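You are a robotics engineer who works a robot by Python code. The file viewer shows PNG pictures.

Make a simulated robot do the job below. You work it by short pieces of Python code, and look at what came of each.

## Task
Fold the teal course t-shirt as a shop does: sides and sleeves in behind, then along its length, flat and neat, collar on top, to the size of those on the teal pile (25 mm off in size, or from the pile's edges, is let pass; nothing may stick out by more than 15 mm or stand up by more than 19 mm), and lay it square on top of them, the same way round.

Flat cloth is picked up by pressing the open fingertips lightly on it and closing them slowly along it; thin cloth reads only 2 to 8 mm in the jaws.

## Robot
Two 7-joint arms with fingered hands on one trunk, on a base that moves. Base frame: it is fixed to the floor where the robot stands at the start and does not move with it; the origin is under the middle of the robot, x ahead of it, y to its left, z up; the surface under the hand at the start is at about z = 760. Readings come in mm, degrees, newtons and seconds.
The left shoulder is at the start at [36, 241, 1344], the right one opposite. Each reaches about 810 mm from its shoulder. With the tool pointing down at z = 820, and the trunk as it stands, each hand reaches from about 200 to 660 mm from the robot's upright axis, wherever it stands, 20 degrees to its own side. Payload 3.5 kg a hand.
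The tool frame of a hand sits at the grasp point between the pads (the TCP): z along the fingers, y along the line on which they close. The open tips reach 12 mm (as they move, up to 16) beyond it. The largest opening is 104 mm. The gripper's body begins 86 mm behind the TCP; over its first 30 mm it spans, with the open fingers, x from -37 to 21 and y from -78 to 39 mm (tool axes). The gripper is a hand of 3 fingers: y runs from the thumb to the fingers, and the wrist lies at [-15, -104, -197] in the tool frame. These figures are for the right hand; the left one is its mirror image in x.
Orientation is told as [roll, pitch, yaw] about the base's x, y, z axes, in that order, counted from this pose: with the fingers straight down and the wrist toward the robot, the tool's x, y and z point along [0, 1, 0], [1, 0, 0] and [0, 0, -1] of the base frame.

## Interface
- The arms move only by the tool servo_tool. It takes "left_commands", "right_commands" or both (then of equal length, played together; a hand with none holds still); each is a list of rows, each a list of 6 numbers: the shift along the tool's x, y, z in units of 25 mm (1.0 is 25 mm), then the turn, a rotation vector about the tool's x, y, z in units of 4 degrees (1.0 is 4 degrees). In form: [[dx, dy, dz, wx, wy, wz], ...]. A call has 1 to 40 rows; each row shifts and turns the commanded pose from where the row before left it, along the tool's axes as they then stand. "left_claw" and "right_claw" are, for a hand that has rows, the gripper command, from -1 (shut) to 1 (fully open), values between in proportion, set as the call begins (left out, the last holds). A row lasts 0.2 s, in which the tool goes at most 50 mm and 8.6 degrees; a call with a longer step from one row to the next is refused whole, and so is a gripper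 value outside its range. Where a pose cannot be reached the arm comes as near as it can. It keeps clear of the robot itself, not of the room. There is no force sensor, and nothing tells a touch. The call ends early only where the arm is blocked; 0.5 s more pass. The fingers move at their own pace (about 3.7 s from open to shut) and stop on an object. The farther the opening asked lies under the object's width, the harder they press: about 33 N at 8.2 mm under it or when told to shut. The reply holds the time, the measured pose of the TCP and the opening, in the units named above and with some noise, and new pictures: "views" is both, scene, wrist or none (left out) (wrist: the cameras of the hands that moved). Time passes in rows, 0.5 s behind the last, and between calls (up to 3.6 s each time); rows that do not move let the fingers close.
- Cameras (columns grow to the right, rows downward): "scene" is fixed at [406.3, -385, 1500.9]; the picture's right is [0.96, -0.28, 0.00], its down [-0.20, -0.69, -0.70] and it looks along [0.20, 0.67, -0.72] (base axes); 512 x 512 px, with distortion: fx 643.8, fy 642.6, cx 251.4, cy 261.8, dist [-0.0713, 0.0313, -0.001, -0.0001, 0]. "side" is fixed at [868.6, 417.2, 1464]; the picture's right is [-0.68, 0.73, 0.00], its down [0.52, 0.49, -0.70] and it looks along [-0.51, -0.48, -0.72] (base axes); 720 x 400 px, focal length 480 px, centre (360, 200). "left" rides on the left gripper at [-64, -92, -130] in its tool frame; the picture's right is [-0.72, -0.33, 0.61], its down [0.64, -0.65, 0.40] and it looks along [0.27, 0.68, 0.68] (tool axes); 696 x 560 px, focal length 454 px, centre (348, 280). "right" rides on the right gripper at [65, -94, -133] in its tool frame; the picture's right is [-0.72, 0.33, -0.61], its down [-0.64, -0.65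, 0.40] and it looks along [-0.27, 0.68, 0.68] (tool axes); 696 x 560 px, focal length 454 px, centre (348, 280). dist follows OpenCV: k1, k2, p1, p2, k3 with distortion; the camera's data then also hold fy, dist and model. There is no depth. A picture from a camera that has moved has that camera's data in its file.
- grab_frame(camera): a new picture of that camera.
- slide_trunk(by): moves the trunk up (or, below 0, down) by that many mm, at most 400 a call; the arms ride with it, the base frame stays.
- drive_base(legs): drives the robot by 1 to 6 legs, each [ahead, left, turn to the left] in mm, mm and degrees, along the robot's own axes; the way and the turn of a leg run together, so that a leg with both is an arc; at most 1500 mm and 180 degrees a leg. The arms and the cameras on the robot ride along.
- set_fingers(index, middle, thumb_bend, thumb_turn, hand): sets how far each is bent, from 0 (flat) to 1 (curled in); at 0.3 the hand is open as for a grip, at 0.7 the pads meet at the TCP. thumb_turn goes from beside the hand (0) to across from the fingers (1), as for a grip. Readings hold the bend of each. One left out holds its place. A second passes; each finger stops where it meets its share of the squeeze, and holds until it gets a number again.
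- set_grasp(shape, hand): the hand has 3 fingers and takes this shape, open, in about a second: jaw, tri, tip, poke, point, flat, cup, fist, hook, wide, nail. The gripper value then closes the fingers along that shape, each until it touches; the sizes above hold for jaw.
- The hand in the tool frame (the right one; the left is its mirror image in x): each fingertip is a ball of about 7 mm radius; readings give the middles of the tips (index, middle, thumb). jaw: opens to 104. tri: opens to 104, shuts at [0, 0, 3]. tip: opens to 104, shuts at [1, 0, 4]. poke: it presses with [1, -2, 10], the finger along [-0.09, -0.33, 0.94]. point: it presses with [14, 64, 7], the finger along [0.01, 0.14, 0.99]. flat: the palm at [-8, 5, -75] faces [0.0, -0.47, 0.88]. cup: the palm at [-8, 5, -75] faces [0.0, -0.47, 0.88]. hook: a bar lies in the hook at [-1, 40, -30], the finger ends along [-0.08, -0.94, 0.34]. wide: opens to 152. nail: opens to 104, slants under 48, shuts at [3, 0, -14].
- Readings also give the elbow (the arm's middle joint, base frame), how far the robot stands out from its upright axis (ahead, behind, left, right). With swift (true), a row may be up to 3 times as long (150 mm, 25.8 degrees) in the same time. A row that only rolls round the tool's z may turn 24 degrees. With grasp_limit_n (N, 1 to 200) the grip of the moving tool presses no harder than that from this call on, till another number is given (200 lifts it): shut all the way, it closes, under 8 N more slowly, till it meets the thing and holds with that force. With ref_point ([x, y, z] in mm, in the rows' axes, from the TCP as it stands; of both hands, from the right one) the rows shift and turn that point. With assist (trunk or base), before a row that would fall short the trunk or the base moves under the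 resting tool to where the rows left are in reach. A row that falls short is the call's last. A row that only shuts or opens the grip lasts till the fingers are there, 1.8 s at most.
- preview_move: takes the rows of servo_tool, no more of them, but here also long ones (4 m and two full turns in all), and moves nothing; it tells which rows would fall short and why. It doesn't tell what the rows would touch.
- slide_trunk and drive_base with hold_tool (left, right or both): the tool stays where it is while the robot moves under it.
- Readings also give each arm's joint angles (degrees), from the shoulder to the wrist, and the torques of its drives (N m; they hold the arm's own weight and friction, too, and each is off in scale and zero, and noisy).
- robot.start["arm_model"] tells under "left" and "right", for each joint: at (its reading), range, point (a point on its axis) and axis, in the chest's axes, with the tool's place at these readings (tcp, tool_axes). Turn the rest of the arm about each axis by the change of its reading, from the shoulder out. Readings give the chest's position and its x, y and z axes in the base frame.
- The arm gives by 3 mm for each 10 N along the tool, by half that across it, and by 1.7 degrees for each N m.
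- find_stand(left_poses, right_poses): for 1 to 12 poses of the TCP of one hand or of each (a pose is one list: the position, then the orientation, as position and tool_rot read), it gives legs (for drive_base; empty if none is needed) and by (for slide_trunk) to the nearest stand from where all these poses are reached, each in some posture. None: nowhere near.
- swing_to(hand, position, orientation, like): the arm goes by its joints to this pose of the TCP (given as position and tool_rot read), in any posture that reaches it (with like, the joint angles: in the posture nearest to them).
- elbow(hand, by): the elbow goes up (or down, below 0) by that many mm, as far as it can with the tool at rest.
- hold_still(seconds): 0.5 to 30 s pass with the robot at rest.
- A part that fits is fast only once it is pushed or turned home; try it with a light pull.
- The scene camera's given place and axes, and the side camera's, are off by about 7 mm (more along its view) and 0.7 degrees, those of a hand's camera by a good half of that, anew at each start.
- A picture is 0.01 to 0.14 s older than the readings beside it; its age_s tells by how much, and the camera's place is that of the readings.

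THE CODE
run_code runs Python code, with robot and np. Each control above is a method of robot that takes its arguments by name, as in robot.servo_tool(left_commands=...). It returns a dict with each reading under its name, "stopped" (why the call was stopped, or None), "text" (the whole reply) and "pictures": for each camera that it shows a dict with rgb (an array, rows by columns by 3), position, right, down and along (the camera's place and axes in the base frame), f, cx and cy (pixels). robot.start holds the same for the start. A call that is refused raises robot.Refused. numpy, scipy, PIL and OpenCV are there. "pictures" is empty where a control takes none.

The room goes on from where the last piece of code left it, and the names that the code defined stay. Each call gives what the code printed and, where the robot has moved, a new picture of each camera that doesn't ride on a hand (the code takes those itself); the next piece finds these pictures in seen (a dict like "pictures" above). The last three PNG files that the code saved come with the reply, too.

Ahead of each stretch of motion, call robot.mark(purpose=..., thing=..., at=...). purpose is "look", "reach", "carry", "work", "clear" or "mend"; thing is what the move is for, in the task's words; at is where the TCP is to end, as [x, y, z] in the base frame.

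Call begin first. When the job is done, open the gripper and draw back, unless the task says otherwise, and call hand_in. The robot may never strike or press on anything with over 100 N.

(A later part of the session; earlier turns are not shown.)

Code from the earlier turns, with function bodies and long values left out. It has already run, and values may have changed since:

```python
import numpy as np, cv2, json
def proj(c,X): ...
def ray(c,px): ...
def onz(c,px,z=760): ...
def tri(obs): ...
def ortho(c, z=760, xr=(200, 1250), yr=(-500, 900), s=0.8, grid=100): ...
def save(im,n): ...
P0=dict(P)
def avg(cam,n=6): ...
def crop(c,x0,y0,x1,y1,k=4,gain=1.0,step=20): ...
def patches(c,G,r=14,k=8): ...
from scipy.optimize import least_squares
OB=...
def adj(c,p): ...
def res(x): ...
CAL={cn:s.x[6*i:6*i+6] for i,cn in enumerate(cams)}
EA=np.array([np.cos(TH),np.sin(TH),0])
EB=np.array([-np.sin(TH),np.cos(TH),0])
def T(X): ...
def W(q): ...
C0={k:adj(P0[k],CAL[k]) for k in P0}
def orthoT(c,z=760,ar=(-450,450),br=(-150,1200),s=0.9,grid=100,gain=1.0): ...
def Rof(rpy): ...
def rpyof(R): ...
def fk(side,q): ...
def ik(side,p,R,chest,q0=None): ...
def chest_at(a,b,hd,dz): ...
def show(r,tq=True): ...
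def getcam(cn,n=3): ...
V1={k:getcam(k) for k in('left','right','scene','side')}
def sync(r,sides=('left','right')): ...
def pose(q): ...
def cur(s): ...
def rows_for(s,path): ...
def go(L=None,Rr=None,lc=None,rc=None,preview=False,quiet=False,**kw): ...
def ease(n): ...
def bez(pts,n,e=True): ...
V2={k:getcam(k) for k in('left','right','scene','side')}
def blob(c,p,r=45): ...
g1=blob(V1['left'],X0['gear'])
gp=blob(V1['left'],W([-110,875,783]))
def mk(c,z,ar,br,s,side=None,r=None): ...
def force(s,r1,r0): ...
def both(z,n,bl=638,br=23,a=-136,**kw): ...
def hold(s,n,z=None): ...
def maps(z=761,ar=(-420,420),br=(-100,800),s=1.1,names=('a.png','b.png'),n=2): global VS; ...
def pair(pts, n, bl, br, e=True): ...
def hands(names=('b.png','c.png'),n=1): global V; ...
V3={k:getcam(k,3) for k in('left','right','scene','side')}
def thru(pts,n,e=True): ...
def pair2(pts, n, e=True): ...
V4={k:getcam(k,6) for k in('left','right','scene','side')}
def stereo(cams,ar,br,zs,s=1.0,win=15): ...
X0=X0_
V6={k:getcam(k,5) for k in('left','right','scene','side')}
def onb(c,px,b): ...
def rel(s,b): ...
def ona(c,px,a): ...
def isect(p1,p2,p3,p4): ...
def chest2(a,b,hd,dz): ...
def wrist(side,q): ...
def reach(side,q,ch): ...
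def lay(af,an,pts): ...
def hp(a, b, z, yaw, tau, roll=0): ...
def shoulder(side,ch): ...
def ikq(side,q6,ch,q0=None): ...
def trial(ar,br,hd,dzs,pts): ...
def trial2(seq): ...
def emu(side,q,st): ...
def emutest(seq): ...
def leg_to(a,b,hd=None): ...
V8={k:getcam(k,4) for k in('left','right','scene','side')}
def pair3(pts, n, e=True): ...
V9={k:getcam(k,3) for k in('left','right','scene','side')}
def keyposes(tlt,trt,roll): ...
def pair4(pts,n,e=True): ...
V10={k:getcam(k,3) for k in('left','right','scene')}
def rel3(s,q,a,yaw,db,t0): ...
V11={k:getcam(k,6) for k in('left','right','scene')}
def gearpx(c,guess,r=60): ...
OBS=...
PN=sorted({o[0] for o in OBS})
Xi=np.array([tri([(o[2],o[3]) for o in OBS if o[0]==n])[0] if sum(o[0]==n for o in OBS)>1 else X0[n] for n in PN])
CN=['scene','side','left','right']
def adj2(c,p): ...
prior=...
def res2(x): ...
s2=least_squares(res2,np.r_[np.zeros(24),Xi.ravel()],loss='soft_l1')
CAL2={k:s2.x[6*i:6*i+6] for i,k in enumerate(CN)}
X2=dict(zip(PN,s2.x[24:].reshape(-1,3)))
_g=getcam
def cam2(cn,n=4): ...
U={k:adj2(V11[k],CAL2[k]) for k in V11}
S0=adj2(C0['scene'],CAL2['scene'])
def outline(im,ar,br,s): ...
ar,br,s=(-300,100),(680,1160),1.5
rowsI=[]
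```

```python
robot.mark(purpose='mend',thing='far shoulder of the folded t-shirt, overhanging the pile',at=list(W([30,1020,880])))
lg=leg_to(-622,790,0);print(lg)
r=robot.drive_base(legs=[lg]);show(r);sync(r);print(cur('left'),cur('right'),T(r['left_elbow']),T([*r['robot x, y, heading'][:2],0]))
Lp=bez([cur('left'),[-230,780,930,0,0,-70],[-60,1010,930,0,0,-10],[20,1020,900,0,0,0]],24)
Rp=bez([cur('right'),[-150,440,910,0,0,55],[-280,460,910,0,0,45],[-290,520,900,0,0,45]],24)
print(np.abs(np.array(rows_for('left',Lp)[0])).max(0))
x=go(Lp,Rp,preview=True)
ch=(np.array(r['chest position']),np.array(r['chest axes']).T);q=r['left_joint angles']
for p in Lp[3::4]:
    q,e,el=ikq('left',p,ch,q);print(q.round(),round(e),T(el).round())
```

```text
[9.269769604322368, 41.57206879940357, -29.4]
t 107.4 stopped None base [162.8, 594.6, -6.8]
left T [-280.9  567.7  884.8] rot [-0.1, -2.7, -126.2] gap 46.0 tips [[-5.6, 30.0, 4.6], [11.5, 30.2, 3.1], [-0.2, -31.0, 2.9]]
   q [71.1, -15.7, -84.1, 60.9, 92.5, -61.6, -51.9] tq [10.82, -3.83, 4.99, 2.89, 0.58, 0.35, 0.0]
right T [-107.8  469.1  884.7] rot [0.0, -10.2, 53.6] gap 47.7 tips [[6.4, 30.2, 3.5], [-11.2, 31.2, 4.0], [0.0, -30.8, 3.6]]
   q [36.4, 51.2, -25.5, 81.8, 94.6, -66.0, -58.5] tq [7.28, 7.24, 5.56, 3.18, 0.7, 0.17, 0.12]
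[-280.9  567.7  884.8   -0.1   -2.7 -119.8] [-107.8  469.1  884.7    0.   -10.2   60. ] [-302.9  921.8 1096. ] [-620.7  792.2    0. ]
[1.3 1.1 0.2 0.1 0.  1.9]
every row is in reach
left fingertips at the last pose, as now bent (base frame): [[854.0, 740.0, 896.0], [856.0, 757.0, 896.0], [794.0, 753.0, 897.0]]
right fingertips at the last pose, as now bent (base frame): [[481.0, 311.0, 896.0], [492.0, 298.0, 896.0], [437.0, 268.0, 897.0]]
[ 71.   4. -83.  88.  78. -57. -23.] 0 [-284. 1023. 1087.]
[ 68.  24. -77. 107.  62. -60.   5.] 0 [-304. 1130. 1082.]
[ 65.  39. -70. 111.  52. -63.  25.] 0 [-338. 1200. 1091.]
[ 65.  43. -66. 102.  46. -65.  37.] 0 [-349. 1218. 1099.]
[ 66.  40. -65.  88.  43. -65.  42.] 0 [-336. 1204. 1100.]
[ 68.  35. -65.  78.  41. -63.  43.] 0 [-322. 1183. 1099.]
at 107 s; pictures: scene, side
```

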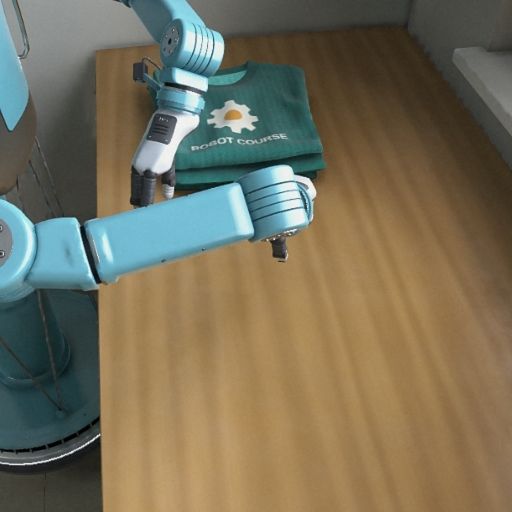

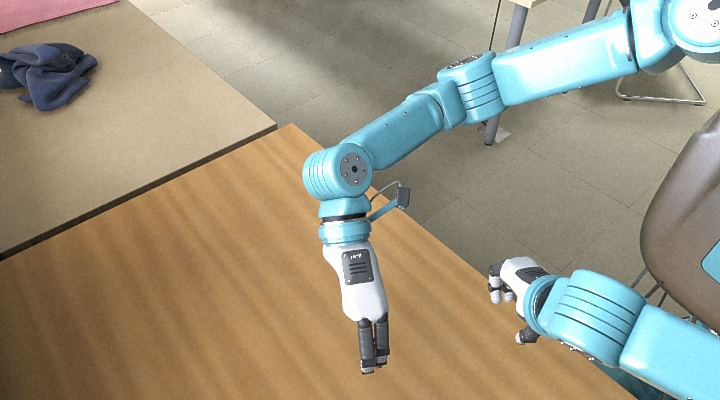

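```python
Lp=bez([cur('left'),[-170,620,940,0,0,-70],[10,760,950,0,0,-5],[20,1020,900,0,0,0]],24)
print(np.abs(np.array(rows_for('left',Lp)[0])).max(0))
q=r['left_joint angles']
for p in Lp[3::4]:
    q,e,el=ikq('left',p,ch,q);print(p.round(),q.round(),round(e),T(el).round())
Rp=bez([cur('right'),[-150,430,910,0,0,55],[-280,450,910,0,0,45],[-290,520,900,0,0,45]],17)
x=go(Lp[:17],Rp,preview=True)
if 'every row' in x['text']:
    r=go(Lp[:17],Rp);print(T(r['left_elbow']),T(r['right_elbow']))
    U2={k:cam2(k,5) for k in('left','right','scene')}
    save(U2['left']['rgb'],'b.png');save(U2['right']['rgb'],'c.png');save(crop(U2['scene'],110,20,370,220,4,1.5),'a.png')
```

```text
[1.2 0.5 0.2 0.1 0.1 1.9]
[-238.  590.  903.   -0.   -2. -101.] [ 74.  -8. -84.  71.  83. -56. -29.] 0 [-285.  963. 1104.]
[-170.  638.  922.   -0.   -1.  -73.] [ 75.   2. -81.  80.  65. -56.   4.] 0 [-275. 1011. 1110.]
[-93. 716. 932.  -0.  -0. -43.] [ 75.  10. -78.  84.  49. -63.  32.] 0 [-274. 1054. 1112.]
[-27. 820. 929.  -0.  -0. -18.] [ 75.  18. -75.  82.  42. -68.  47.] 0 [-280. 1097. 1113.]
[  9. 931. 915.  -0.  -0.  -4.] [ 73.  28. -73.  80.  41. -67.  50.] 0 [-297. 1147. 1113.]
[  20. 1020.  900.    0.    0.    0.] [ 71.  36. -71.  78.  44. -61.  46.] 0 [-319. 1188. 1113.]
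every row is in reach
left fingertips at the last pose, as now bent (base frame): [[797.0, 567.0, 923.0], [802.0, 583.0, 923.0], [741.0, 593.0, 923.0]]
right fingertips at the last pose, as now bent (base frame): [[481.0, 311.0, 896.0], [492.0, 298.0, 896.0], [437.0, 268.0, 897.0]]
t 111.3 stopped None base [162.7, 594.6, -6.8]
left T [-15.6 847.7 926.2] rot [-0.2, -0.1, -19.9] gap 46.0 tips [[-5.6, 30.0, 4.6], [11.5, 30.2, 3.1], [-0.2, -31.0, 2.9]]
   q [80.9, 21.4, -83.9, 81.5, 46.4, -63.6, 54.0] tq [14.27, -0.51, 5.54, 1.4, -0.5, 0.32, 0.08]
right T [-289.9  520.1  900.9] rot [-0.1, -0.1, 38.7] gap 47.7 tips [[6.4, 30.2, 3.5], [-11.2, 31.2, 4.0], [0.0, -30.8, 3.6]]
   q [-1.7, 88.1, -20.2, 137.0, 61.4, -35.5, 8.7] tq [3.52, 7.85, 5.18, 1.91, 0.14, 0.42, 0.01]
left err [-0.3 -0.1 -0.2]
right err [0.1 0.1 0.9]
[-277.3 1114.8 1140. ] [-540.7  251.1 1193. ]
at 111 s; pictures: scene, side, b.png, c.png, a.png
```

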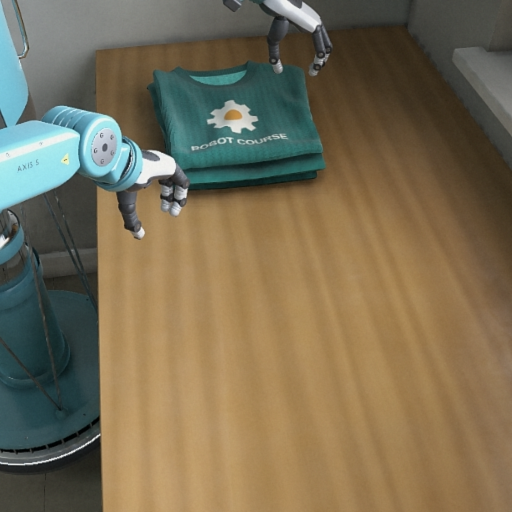

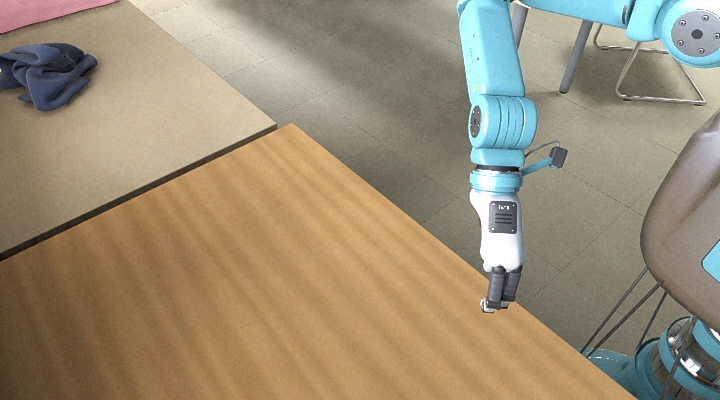

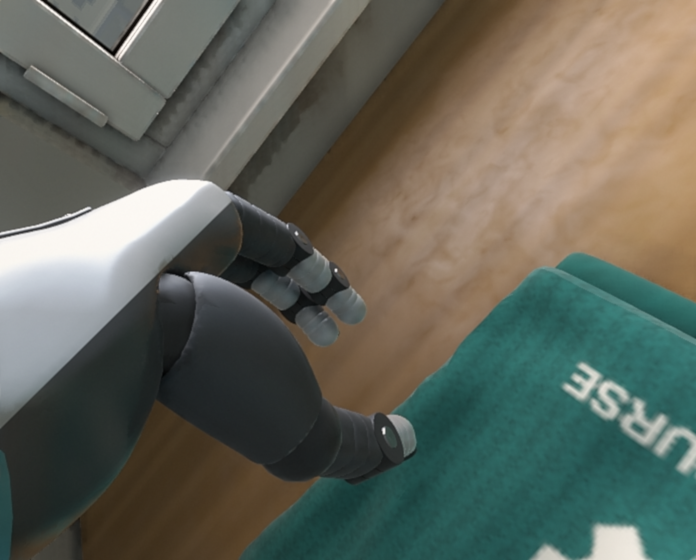

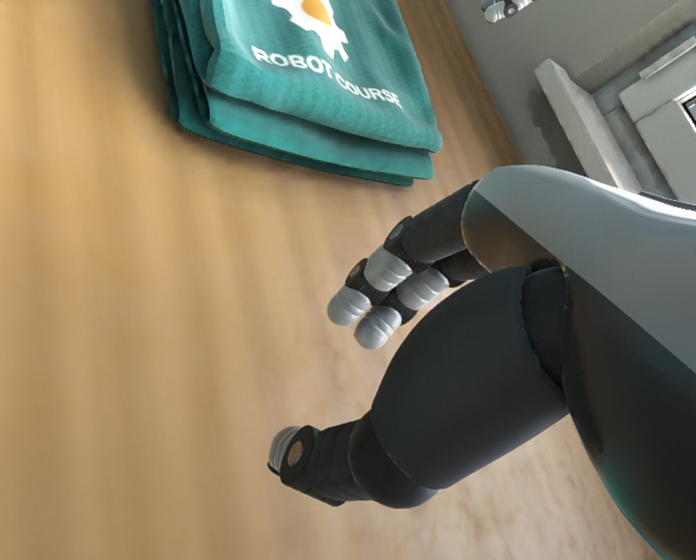

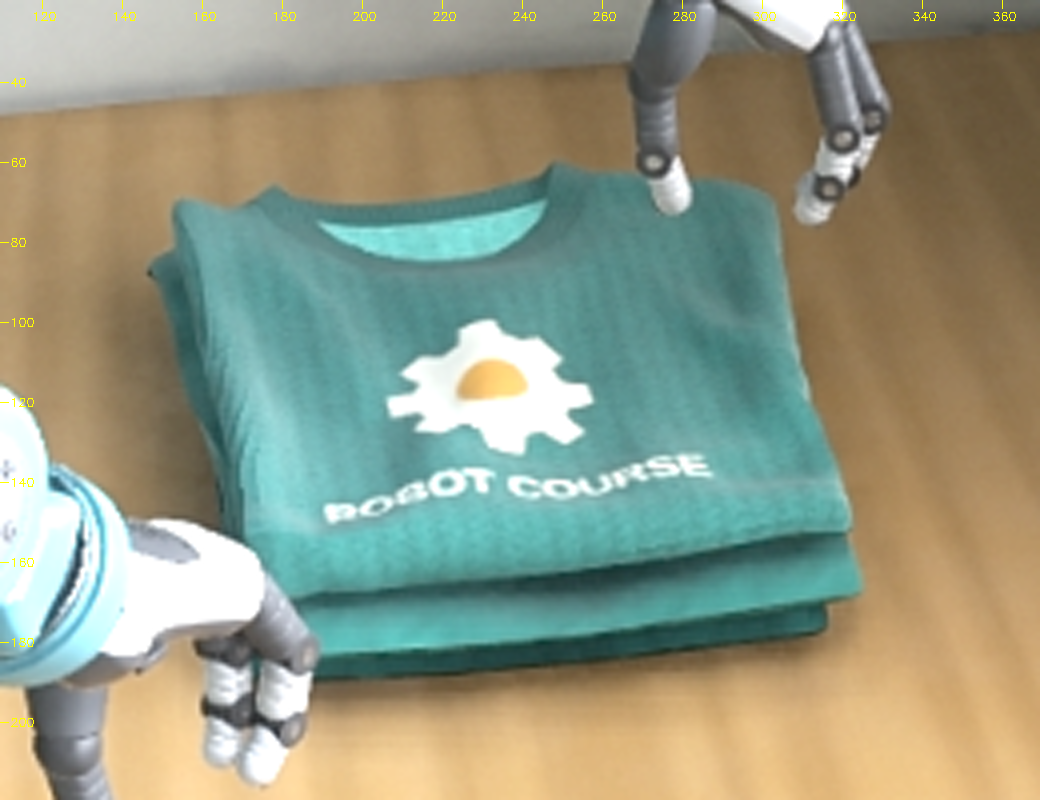

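```python
U2={k:cam2(k,10) for k in('left','right','scene')}
ar,br,s=(-320,100),(680,1160),2.4
save(outline(orthoT(U2['scene'],812,ar,br,s,50,1.5),ar,br,s),'a.png')
save(crop(U2['right'],130,0,470,200,4,1.3),'b.png')
save(outline(orthoT(U2['left'],812,(-200,100),(680,1160),s,50,1.5),(-200,100),br,s),'c.png')
for n,ob in [('gear',[('scene',gearpx(U2['scene'],W([-125,870,823]))),('right',(316,5))]),('E',[('scene',(286,138.5)),('left',(563,388)),('right',(398,108))]),('R',[('scene',(191.5,150)),('right',(254,57))]),('farfold',[('scene',(321.5,151.5)),('left',(541,267)),('right',(440,149))])]:
    X,e=tri([(U2[k],p) for k,p in ob]);print(n,T(X),e)
```

```text
gear [-121.8  880.7  821.4] [array([-0.3, -1.2]), array([-0.5,  2.6])]
E [-35.6 798.7 811. ] [array([ 1. , -0.2]), array([ 1.2, -8.7]), array([-4.5, -3.4])]
R [-212.7  782.9  818.1] [array([-0.,  0.]), array([ 0. , -0.1])]
farfold [ 18.2 752.9 810.2] [array([ 0.3, -1.2]), array([ 0.3, -1.8]), array([-1.9,  1.1])]
at 111 s; pictures: a.png, b.png, c.png
```

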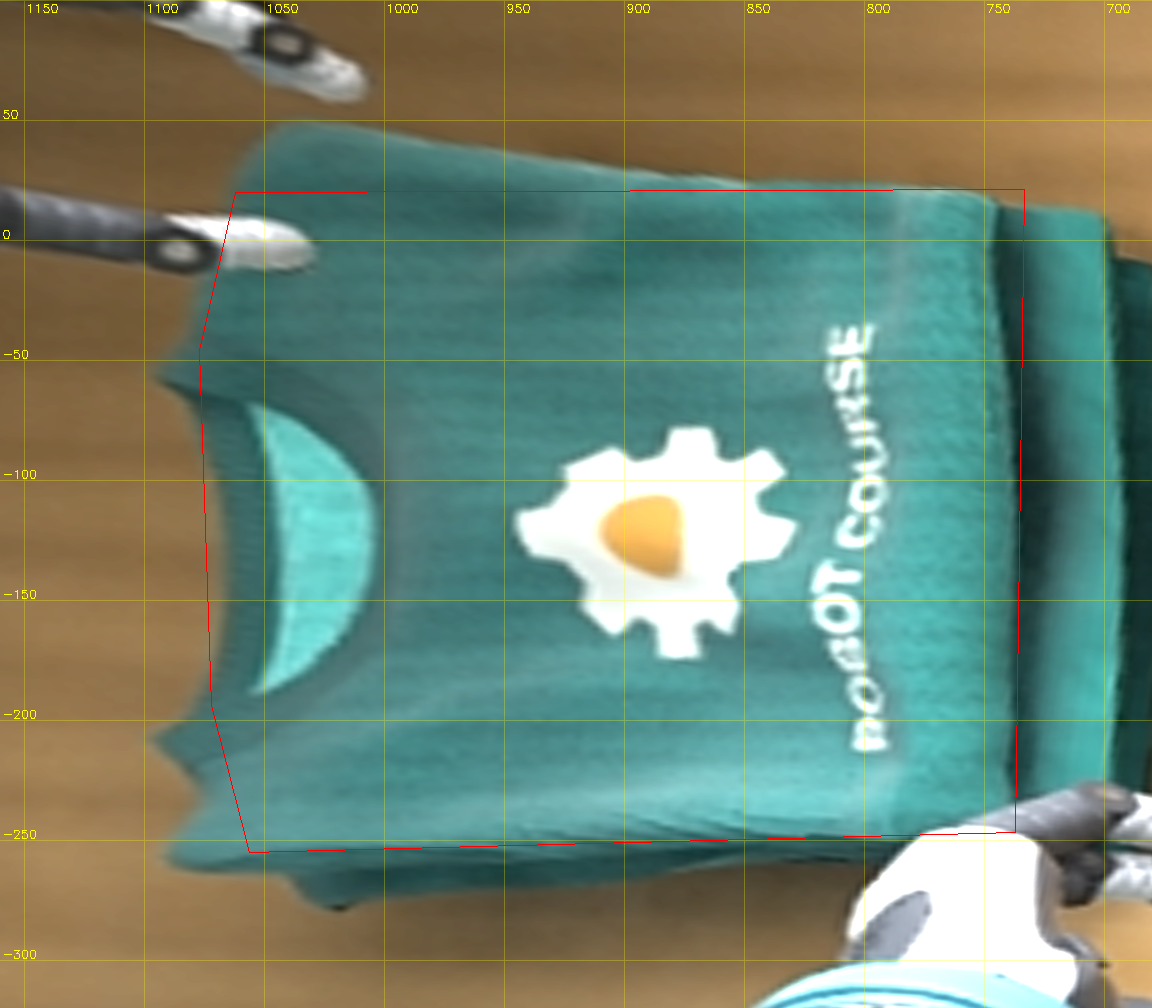

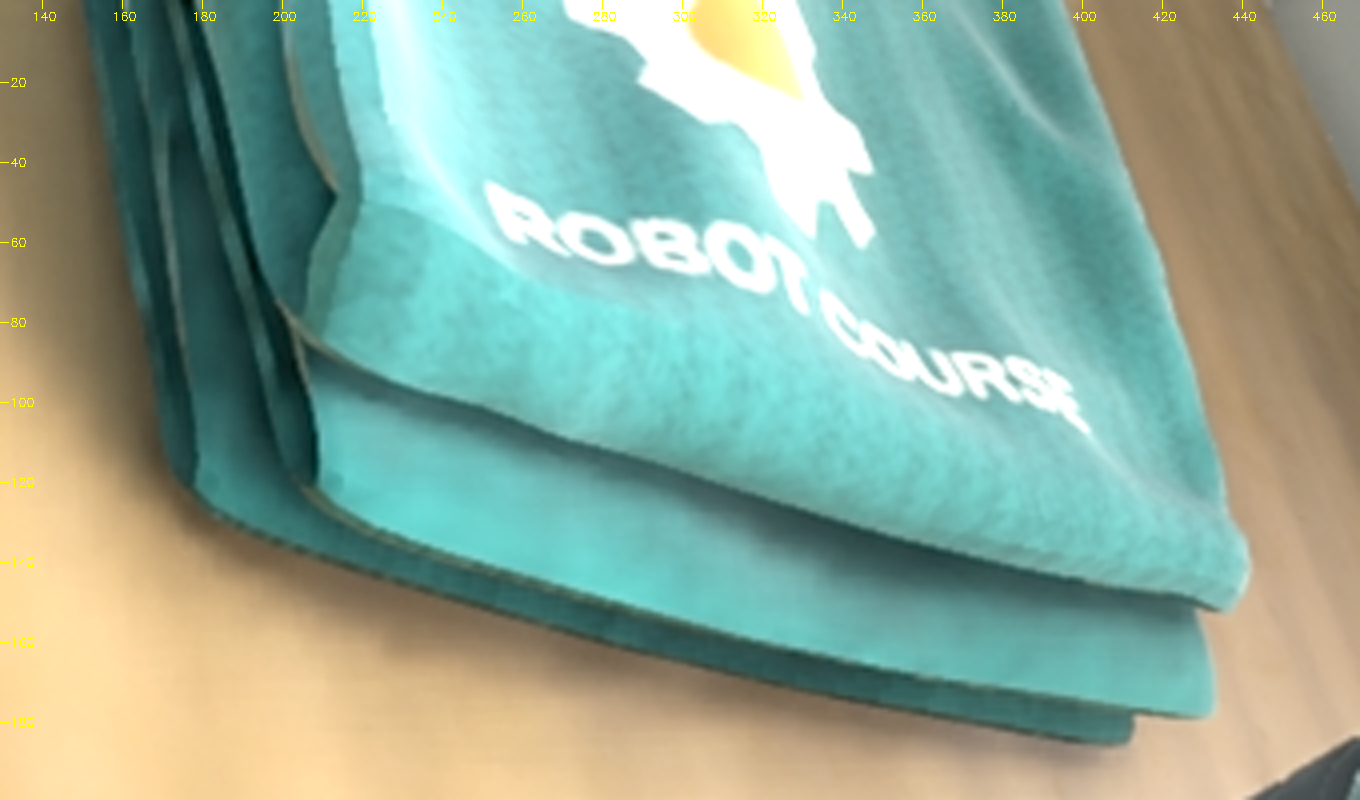

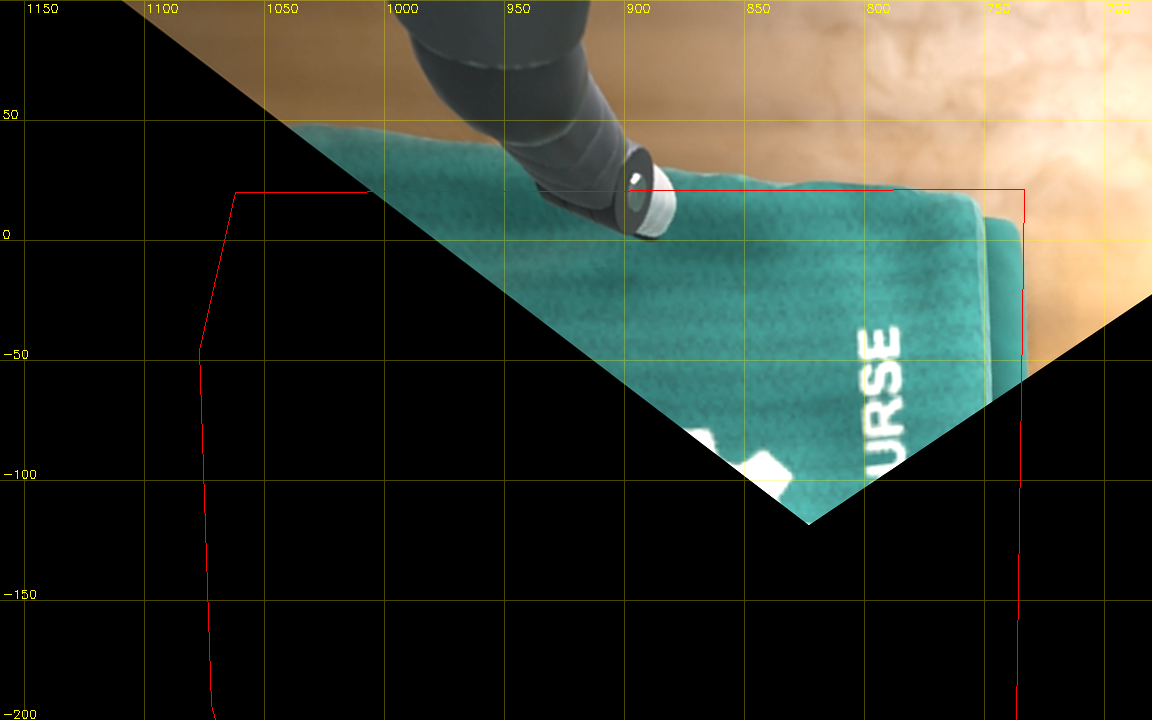

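```python
robot.mark(purpose='mend',thing='collar end of the folded t-shirt: square both sides in to the pile',at=list(W([-29,1010,822])))
def tcp_for(tip,off,rpy):
    R=pose(np.r_[0,0,0,rpy])[1];d=R@np.array(off,float);return np.r_[np.array(tip,float)-[d@EA,d@EB,d[2]],rpy]
LT=lambda a,b,z:tcp_for([a,b,z],[2.2,58.5,3],[0,14,0])
RT=lambda a,b,z:tcp_for([a,b,z],[0,-59,2.4],[0,0,65])
Lp=bez([cur('left'),LT(64,930,910),LT(67,1012,900),LT(67,1012,850)],20)
Rp=bez([cur('right'),[-300,760,920,0,0,55],RT(-297,1025,920),RT(-297,1025,845)],20)
print(np.abs(np.array(rows_for('right',Rp)[0])).max(0))
x=go(np.vstack([Lp,[LT(67,1012,805),LT(27,1012,805)]]),np.vstack([Rp,[RT(-297,1025,792),RT(-264,1025,792)]]),preview=True)
if 'every row' in x['text']:
    r=go(Lp,Rp,104,104);print(T(r['left_elbow']),T(r['right_elbow']))
    U3={k:cam2(k,4) for k in('left','right','scene')}
    save(U3['left']['rgb'],'b.png');save(U3['right']['rgb'],'c.png');save(crop(U3['scene'],110,20,370,220,4,1.5),'a.png')
```

```text
[1.  1.5 0.3 0.  0.  0.4]
right hand would fall short: row 20, 21, 22 (row 20: joint 2 at its end (1 is at the shoulder); short by 7.0 mm and 0.0 degrees; no clear posture reaches the last pose from here; it does with the base 71.0 mm ahead and 71.0 to the left; it does with the tool turned by [13.0, -8.0, 0.0] degrees about the base axes; with assist the robot looks for a place from which the rows are in reach)
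left fingertips at the last pose, as now bent (base frame): [[802.0, 736.0, 811.0], [804.0, 753.0, 811.0], [744.0, 749.0, 827.0]]
right fingertips at the last pose, as now bent (base frame): [[585.0, 866.0, 791.0], [600.0, 858.0, 791.0], [558.0, 810.0, 792.0]]
at 111 s; pictures: scene, side
```

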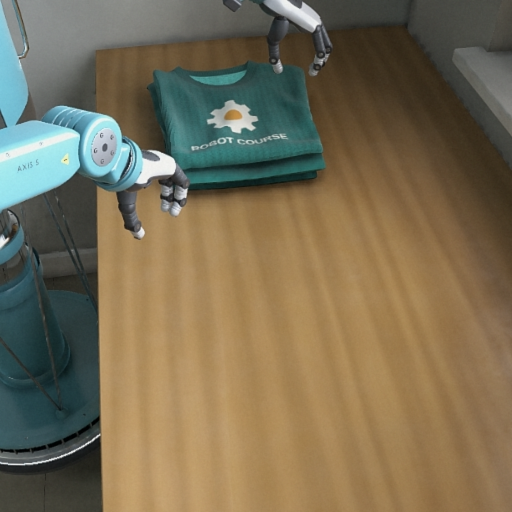

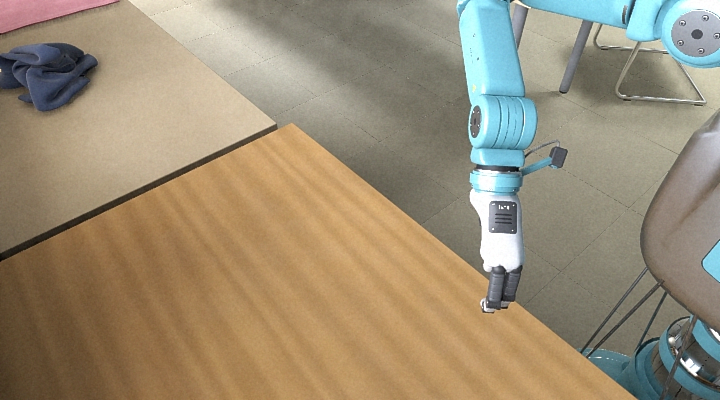

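```python
RT=lambda a,b,z:tcp_for([a,b,z],[-11,37,3.7],[0,0,94])
Rp=bez([cur('right'),[-300,740,920,0,0,70],RT(-297,1035,915),RT(-297,1035,845)],20)
print(np.abs(np.array(rows_for('right',Rp)[0])).max(0))
x=go(np.vstack([Lp,[LT(67,1012,805),LT(27,1012,805)]]),np.vstack([Rp,[RT(-297,1035,792),RT(-264,1035,792)]]),preview=True)
if 'every row' in x['text']:
    r=go(Lp,Rp,104,60);print(T(r['left_elbow']),T(r['right_elbow']))
    U3={k:cam2(k,4) for k in('left','right','scene')}
    save(U3['left']['rgb'],'b.png');save(U3['right']['rgb'],'c.png');save(crop(U3['scene'],110,20,370,220,4,1.5),'a.png')
```

```text
[0.8 1.4 0.3 0.  0.  1. ]
every row is in reach
left fingertips at the last pose, as now bent (base frame): [[802.0, 736.0, 811.0], [804.0, 753.0, 811.0], [744.0, 749.0, 827.0]]
right fingertips at the last pose, as now bent (base frame): [[527.0, 790.0, 792.0], [544.0, 790.0, 792.0], [531.0, 729.0, 793.0]]
t 115.7 stopped None base [162.7, 594.6, -6.8]
left T [  10.5 1009.6  867.5] rot [0.2, 13.8, -6.3] gap 97.6 tips [[-5.9, 58.7, 3.1], [10.2, 58.1, 3.4], [0.4, -59.6, 1.8]]
   q [78.8, 28.0, -82.5, 60.0, 62.7, -62.1, 37.0] tq [14.36, 1.35, 4.58, 1.25, -0.23, 0.47, 0.03]
right T [-305.   997.1  848.8] rot [-0.1, 0.2, 87.4] gap 58.1 tips [[6.3, 37.2, 4.6], [-11.1, 35.4, 4.8], [0.8, -38.1, 2.5]]
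   q [58.1, -7.6, -82.3, 83.0, 56.0, -59.9, -9.9] tq [6.91, -5.14, 5.41, 4.27, 0.27, 0.54, 0.02]
left err [-0.4 -0.2  0.4]
right err [ 0.3 -0.2  0.1]
[-290.  1147.6 1133. ] [-329.3  618.9 1034. ]
at 117 s; pictures: scene, side, b.png, c.png, a.png
```

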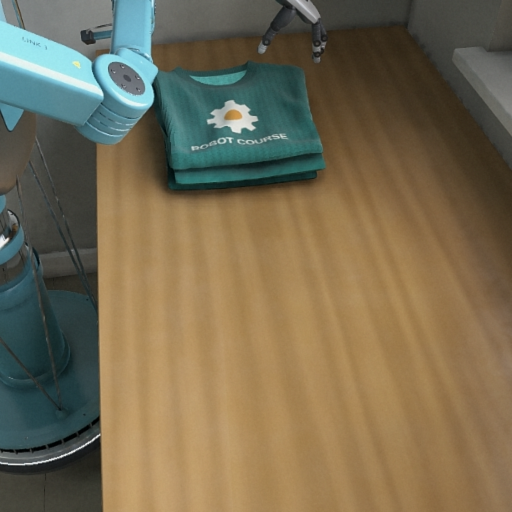

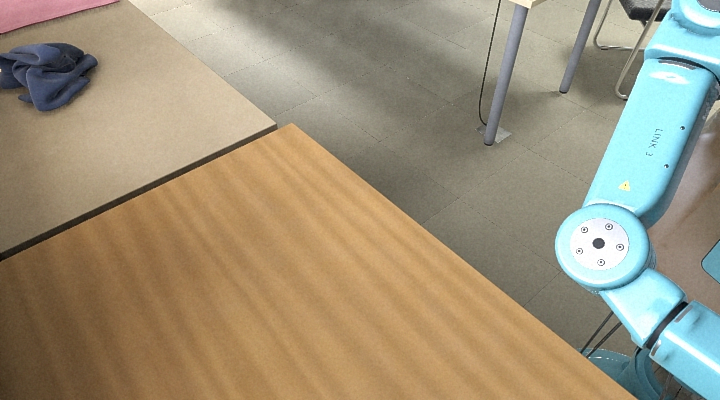

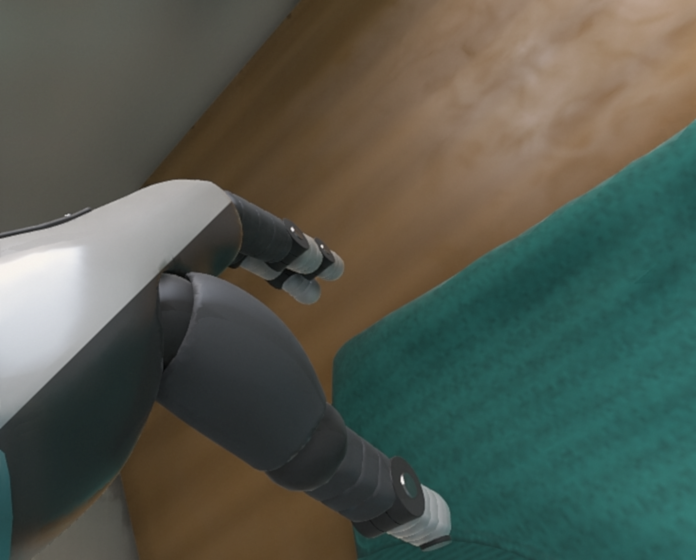

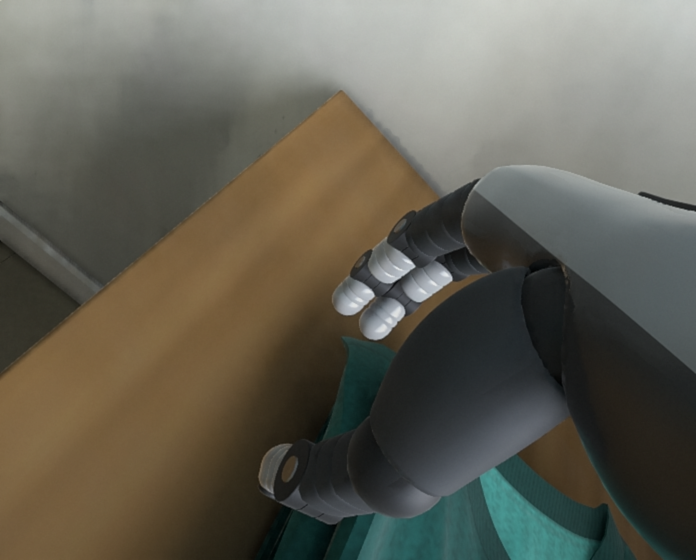

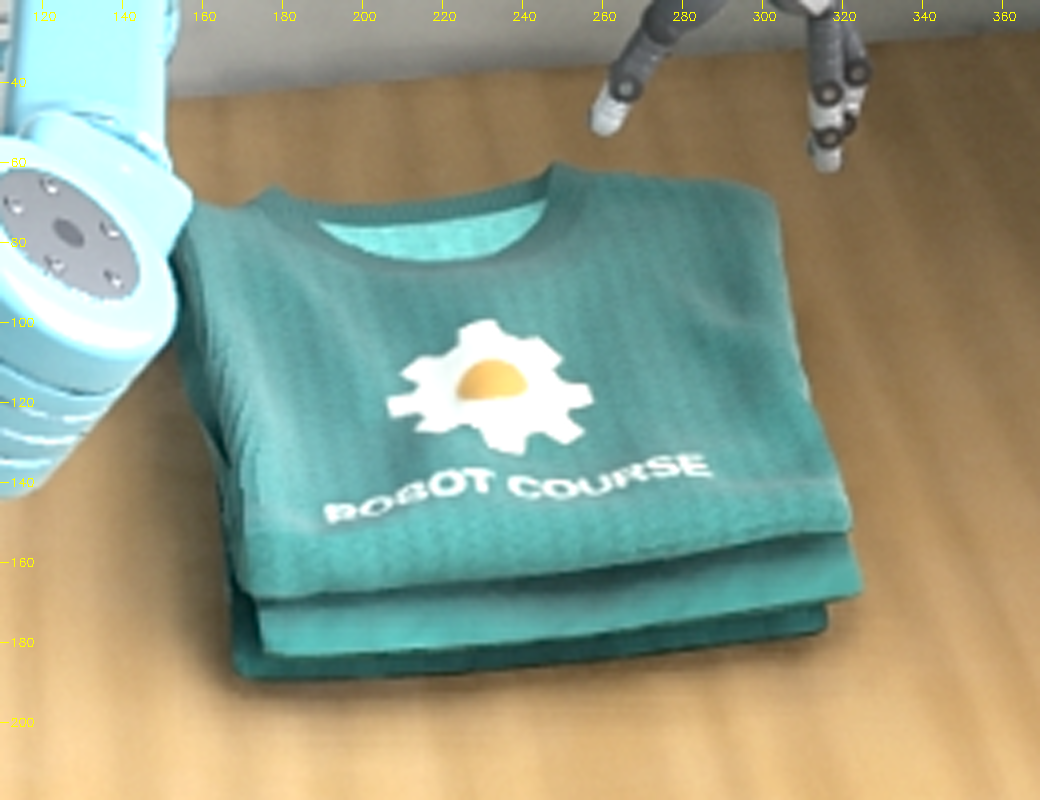

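```python
for n,ob in [('hem corner',[(U2['scene'],(146.3,87.5)),(U3['right'],(343,337))]),('far tip',[(U2['scene'],(248,60.5)),(U3['right'],(606,503)),(U['right'],(339,122))]),('far shoulder',[(U2['scene'],(301,68)),(U3['left'],(336,353))]),('near neck',[(U2['scene'],(189,75)),(U3['right'],(481,474)),(U['right'],(226.5,31))])]:
    X,e=tri(ob);print(n,T(X),e)
save(crop(U3['right'],240,310,620,560,3,1.8),'a.png')
ar,br,s=(-100,100),(880,1120),4
save(np.vstack([orthoT(U3['left'],812,ar,br,s*.6,50,1.6),orthoT(U3['scene'],812,ar,br,s*.6,50,1.6)]),'b.png')
```

```text
hem corner [-280.4 1066.9  784.2] [array([-0.2,  0.3]), array([1.3, 0.1])]
far tip [ -58.1 1095.2  811.6] [array([-0.4, -0.3]), array([-0.8,  0.6]), array([0.6, 0.6])]
far shoulder [  46.4 1040.4  813. ] [array([-0.2,  0.1]), array([-0.6, -0.8])]
near neck [-188.  1035.2  820.1] [array([1.1, 1.1]), array([ 3.6, -3.1]), array([-2.1, -2.3])]
at 117 s; pictures: a.png, b.png
```

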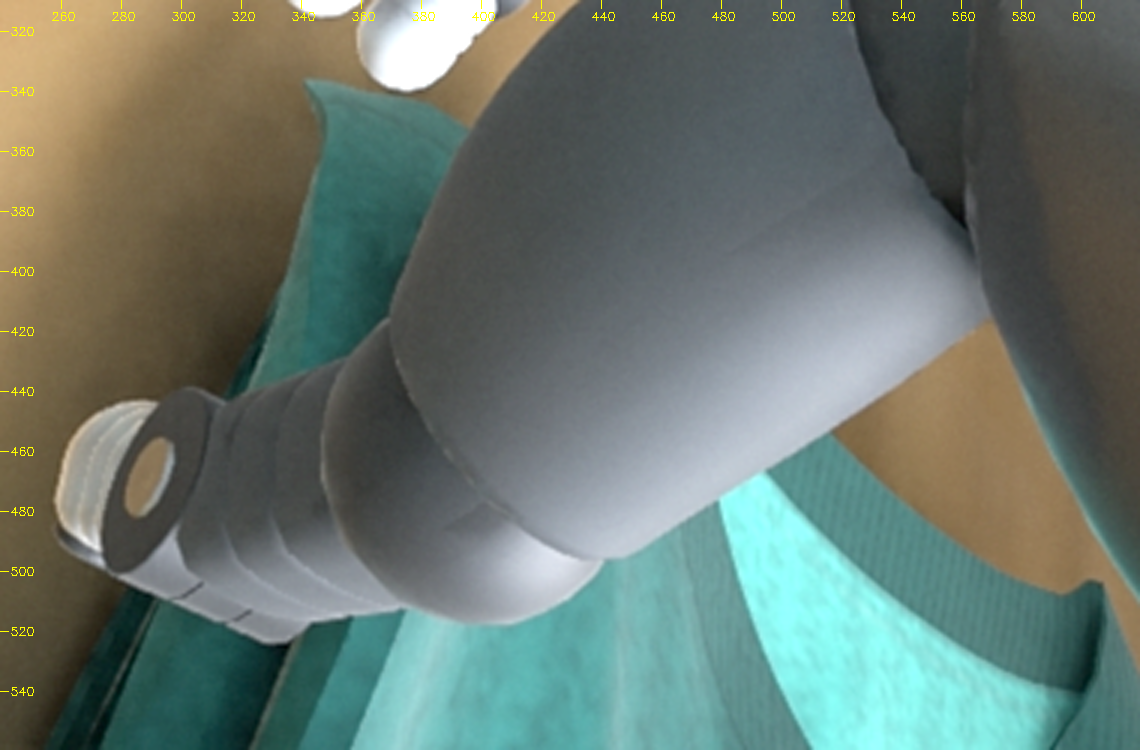

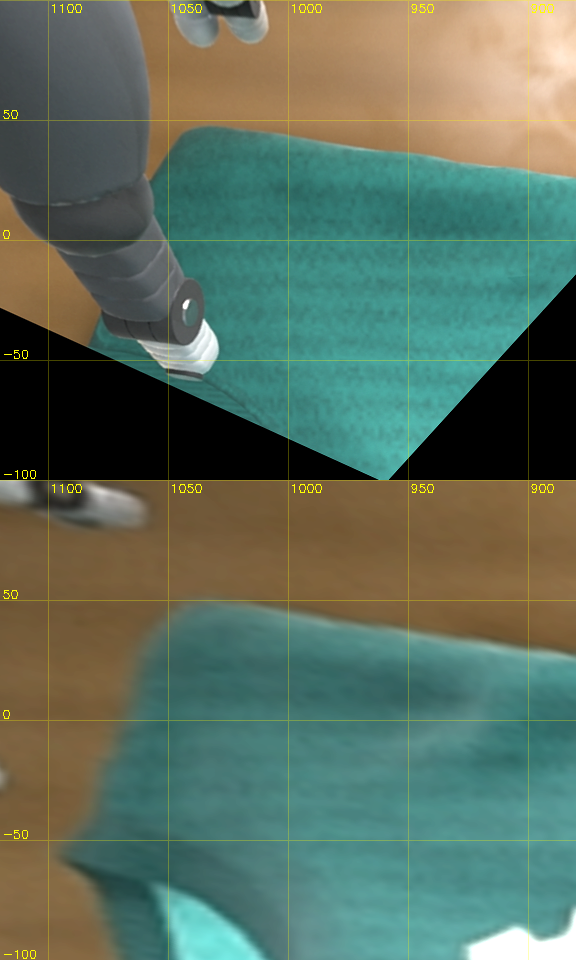

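```python
Lp=np.vstack([bez([cur('left'),LT(64,1012,803)],4),bez([LT(64,1012,803),LT(26,1012,805)],9)])
Rp=np.vstack([bez([cur('right'),RT(-297,1043,783)],4),bez([RT(-297,1043,783),RT(-263,1043,795)],9)])
x=go(Lp,Rp,preview=True)
if 'every row' in x['text']:
    r=go(Lp,Rp)
    U4={k:cam2(k,4) for k in('left','right','scene')}
    save(U4['left']['rgb'],'b.png');save(U4['right']['rgb'],'c.png');save(crop(U4['scene'],110,20,370,220,4,1.5),'a.png')
```

```text
every row is in reach
left fingertips at the last pose, as now bent (base frame): [[829.0, 733.0, 805.0], [831.0, 750.0, 804.0], [717.0, 752.0, 836.0]]
right fingertips at the last pose, as now bent (base frame): [[529.0, 805.0, 795.0], [546.0, 803.0, 795.0], [532.0, 730.0, 796.0]]
t 121.9 stopped None base [162.7, 594.6, -6.8]
left T [ -30.5 1010.1  822.1] rot [0.2, 13.7, -6.3] gap 97.6 tips [[-5.9, 58.7, 3.1], [10.2, 58.1, 3.4], [0.4, -59.6, 1.8]]
   q [72.6, 33.2, -83.5, 71.1, 56.0, -59.8, 45.5] tq [13.39, 1.42, 5.14, 1.2, -0.09, 0.25, -0.04]
right T [-271.6 1006.1  799.1] rot [0.0, 0.1, 87.5] gap 59.5 tips [[6.3, 37.2, 4.6], [-10.7, 37.1, 4.2], [0.8, -38.1, 2.5]]
   q [58.2, -11.7, -85.4, 65.5, 63.8, -50.4, -22.3] tq [8.33, -4.63, 5.29, 3.79, -0.2, 0.54, 0.08]
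left err [-0.4  0.3  0. ]
right err [-0.2  0.8  0.4]
at 123 s; pictures: scene, side, b.png, c.png, a.png
```

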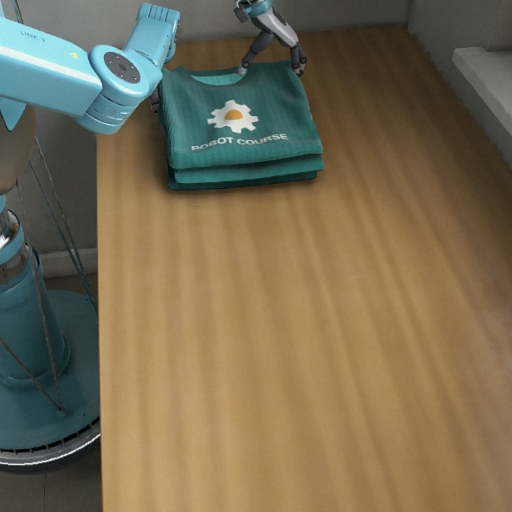

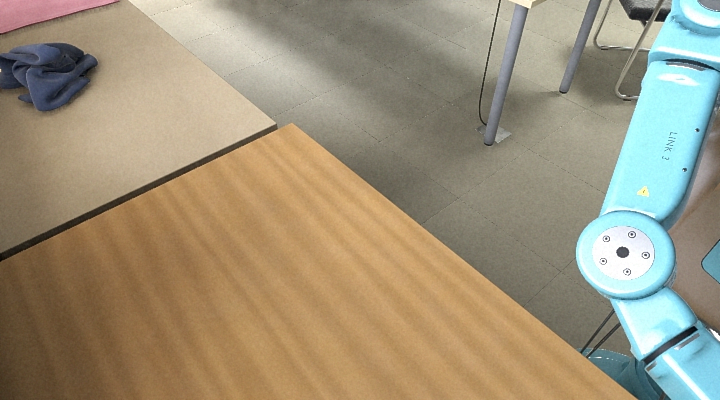

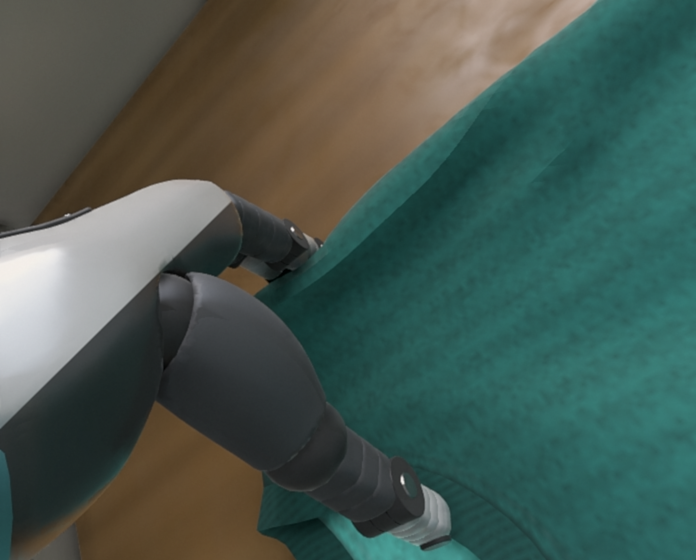

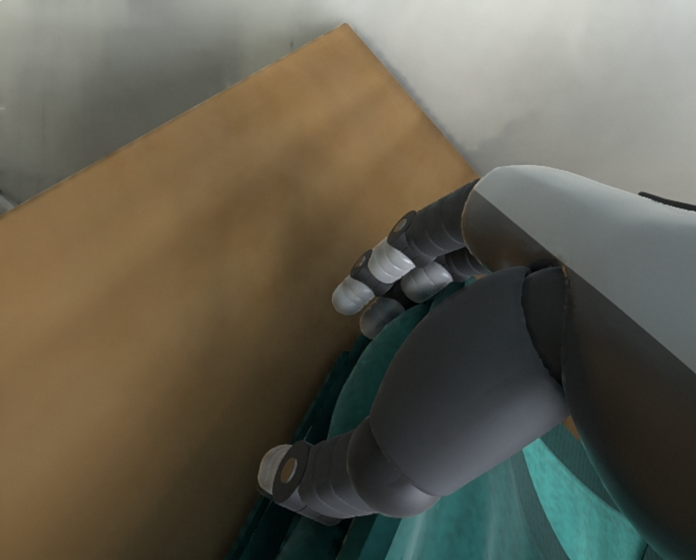

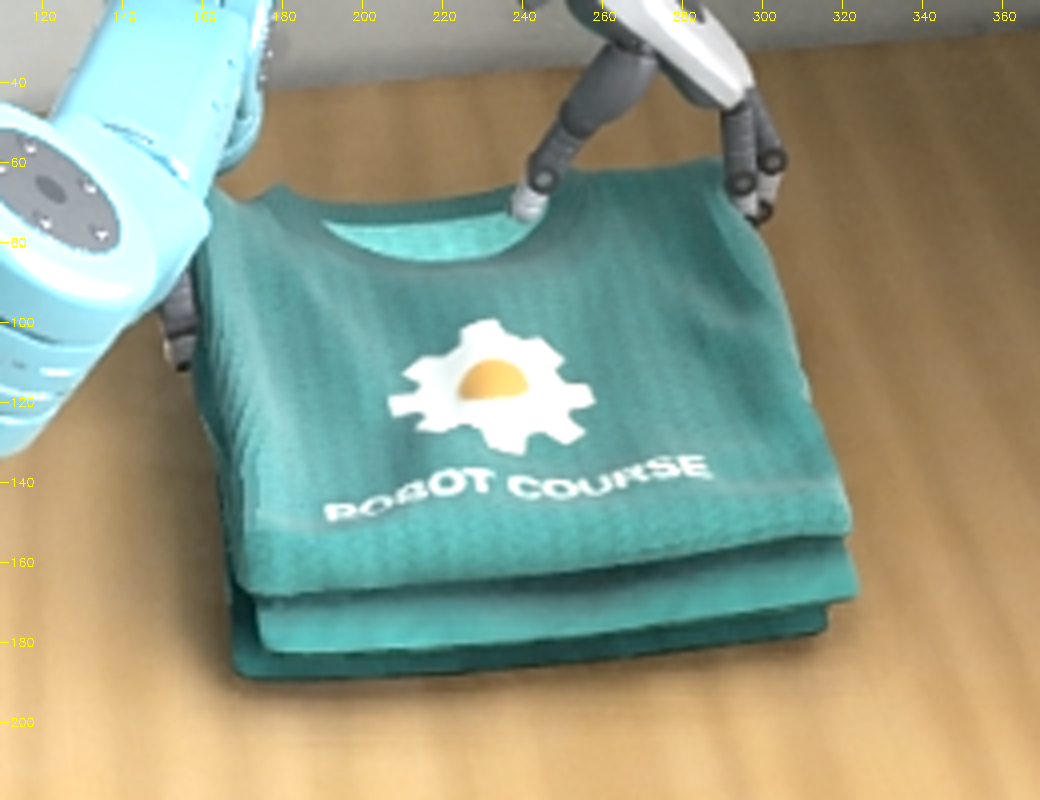

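```python
U4={k:cam2(k,8) for k in('left','right','scene')}
for n,ob in [('far shoulder',[(U4['scene'],(289,59.5)),(U4['left'],(256,296))])]:
    X,e=tri(ob);print(n,T(X),e)
ar,br,s=(-100,100),(860,1120),2.6
save(np.vstack([np.hstack([orthoT(U4[k],z,ar,br,s,50,1.6) for k in('left','scene')]) for z in(815,828)]),'a.png')
save(crop(U4['left'],220,20,600,340,3,1.7),'b.png')
save(crop(U4['scene'],230,30,340,140,9,1.6,10),'c.png')
```

```text
far shoulder [  15.7 1026.2  842.2] [array([-0.5,  0.5]), array([-2.9, -1.9])]
at 127 s; pictures: a.png, b.png, c.png
```

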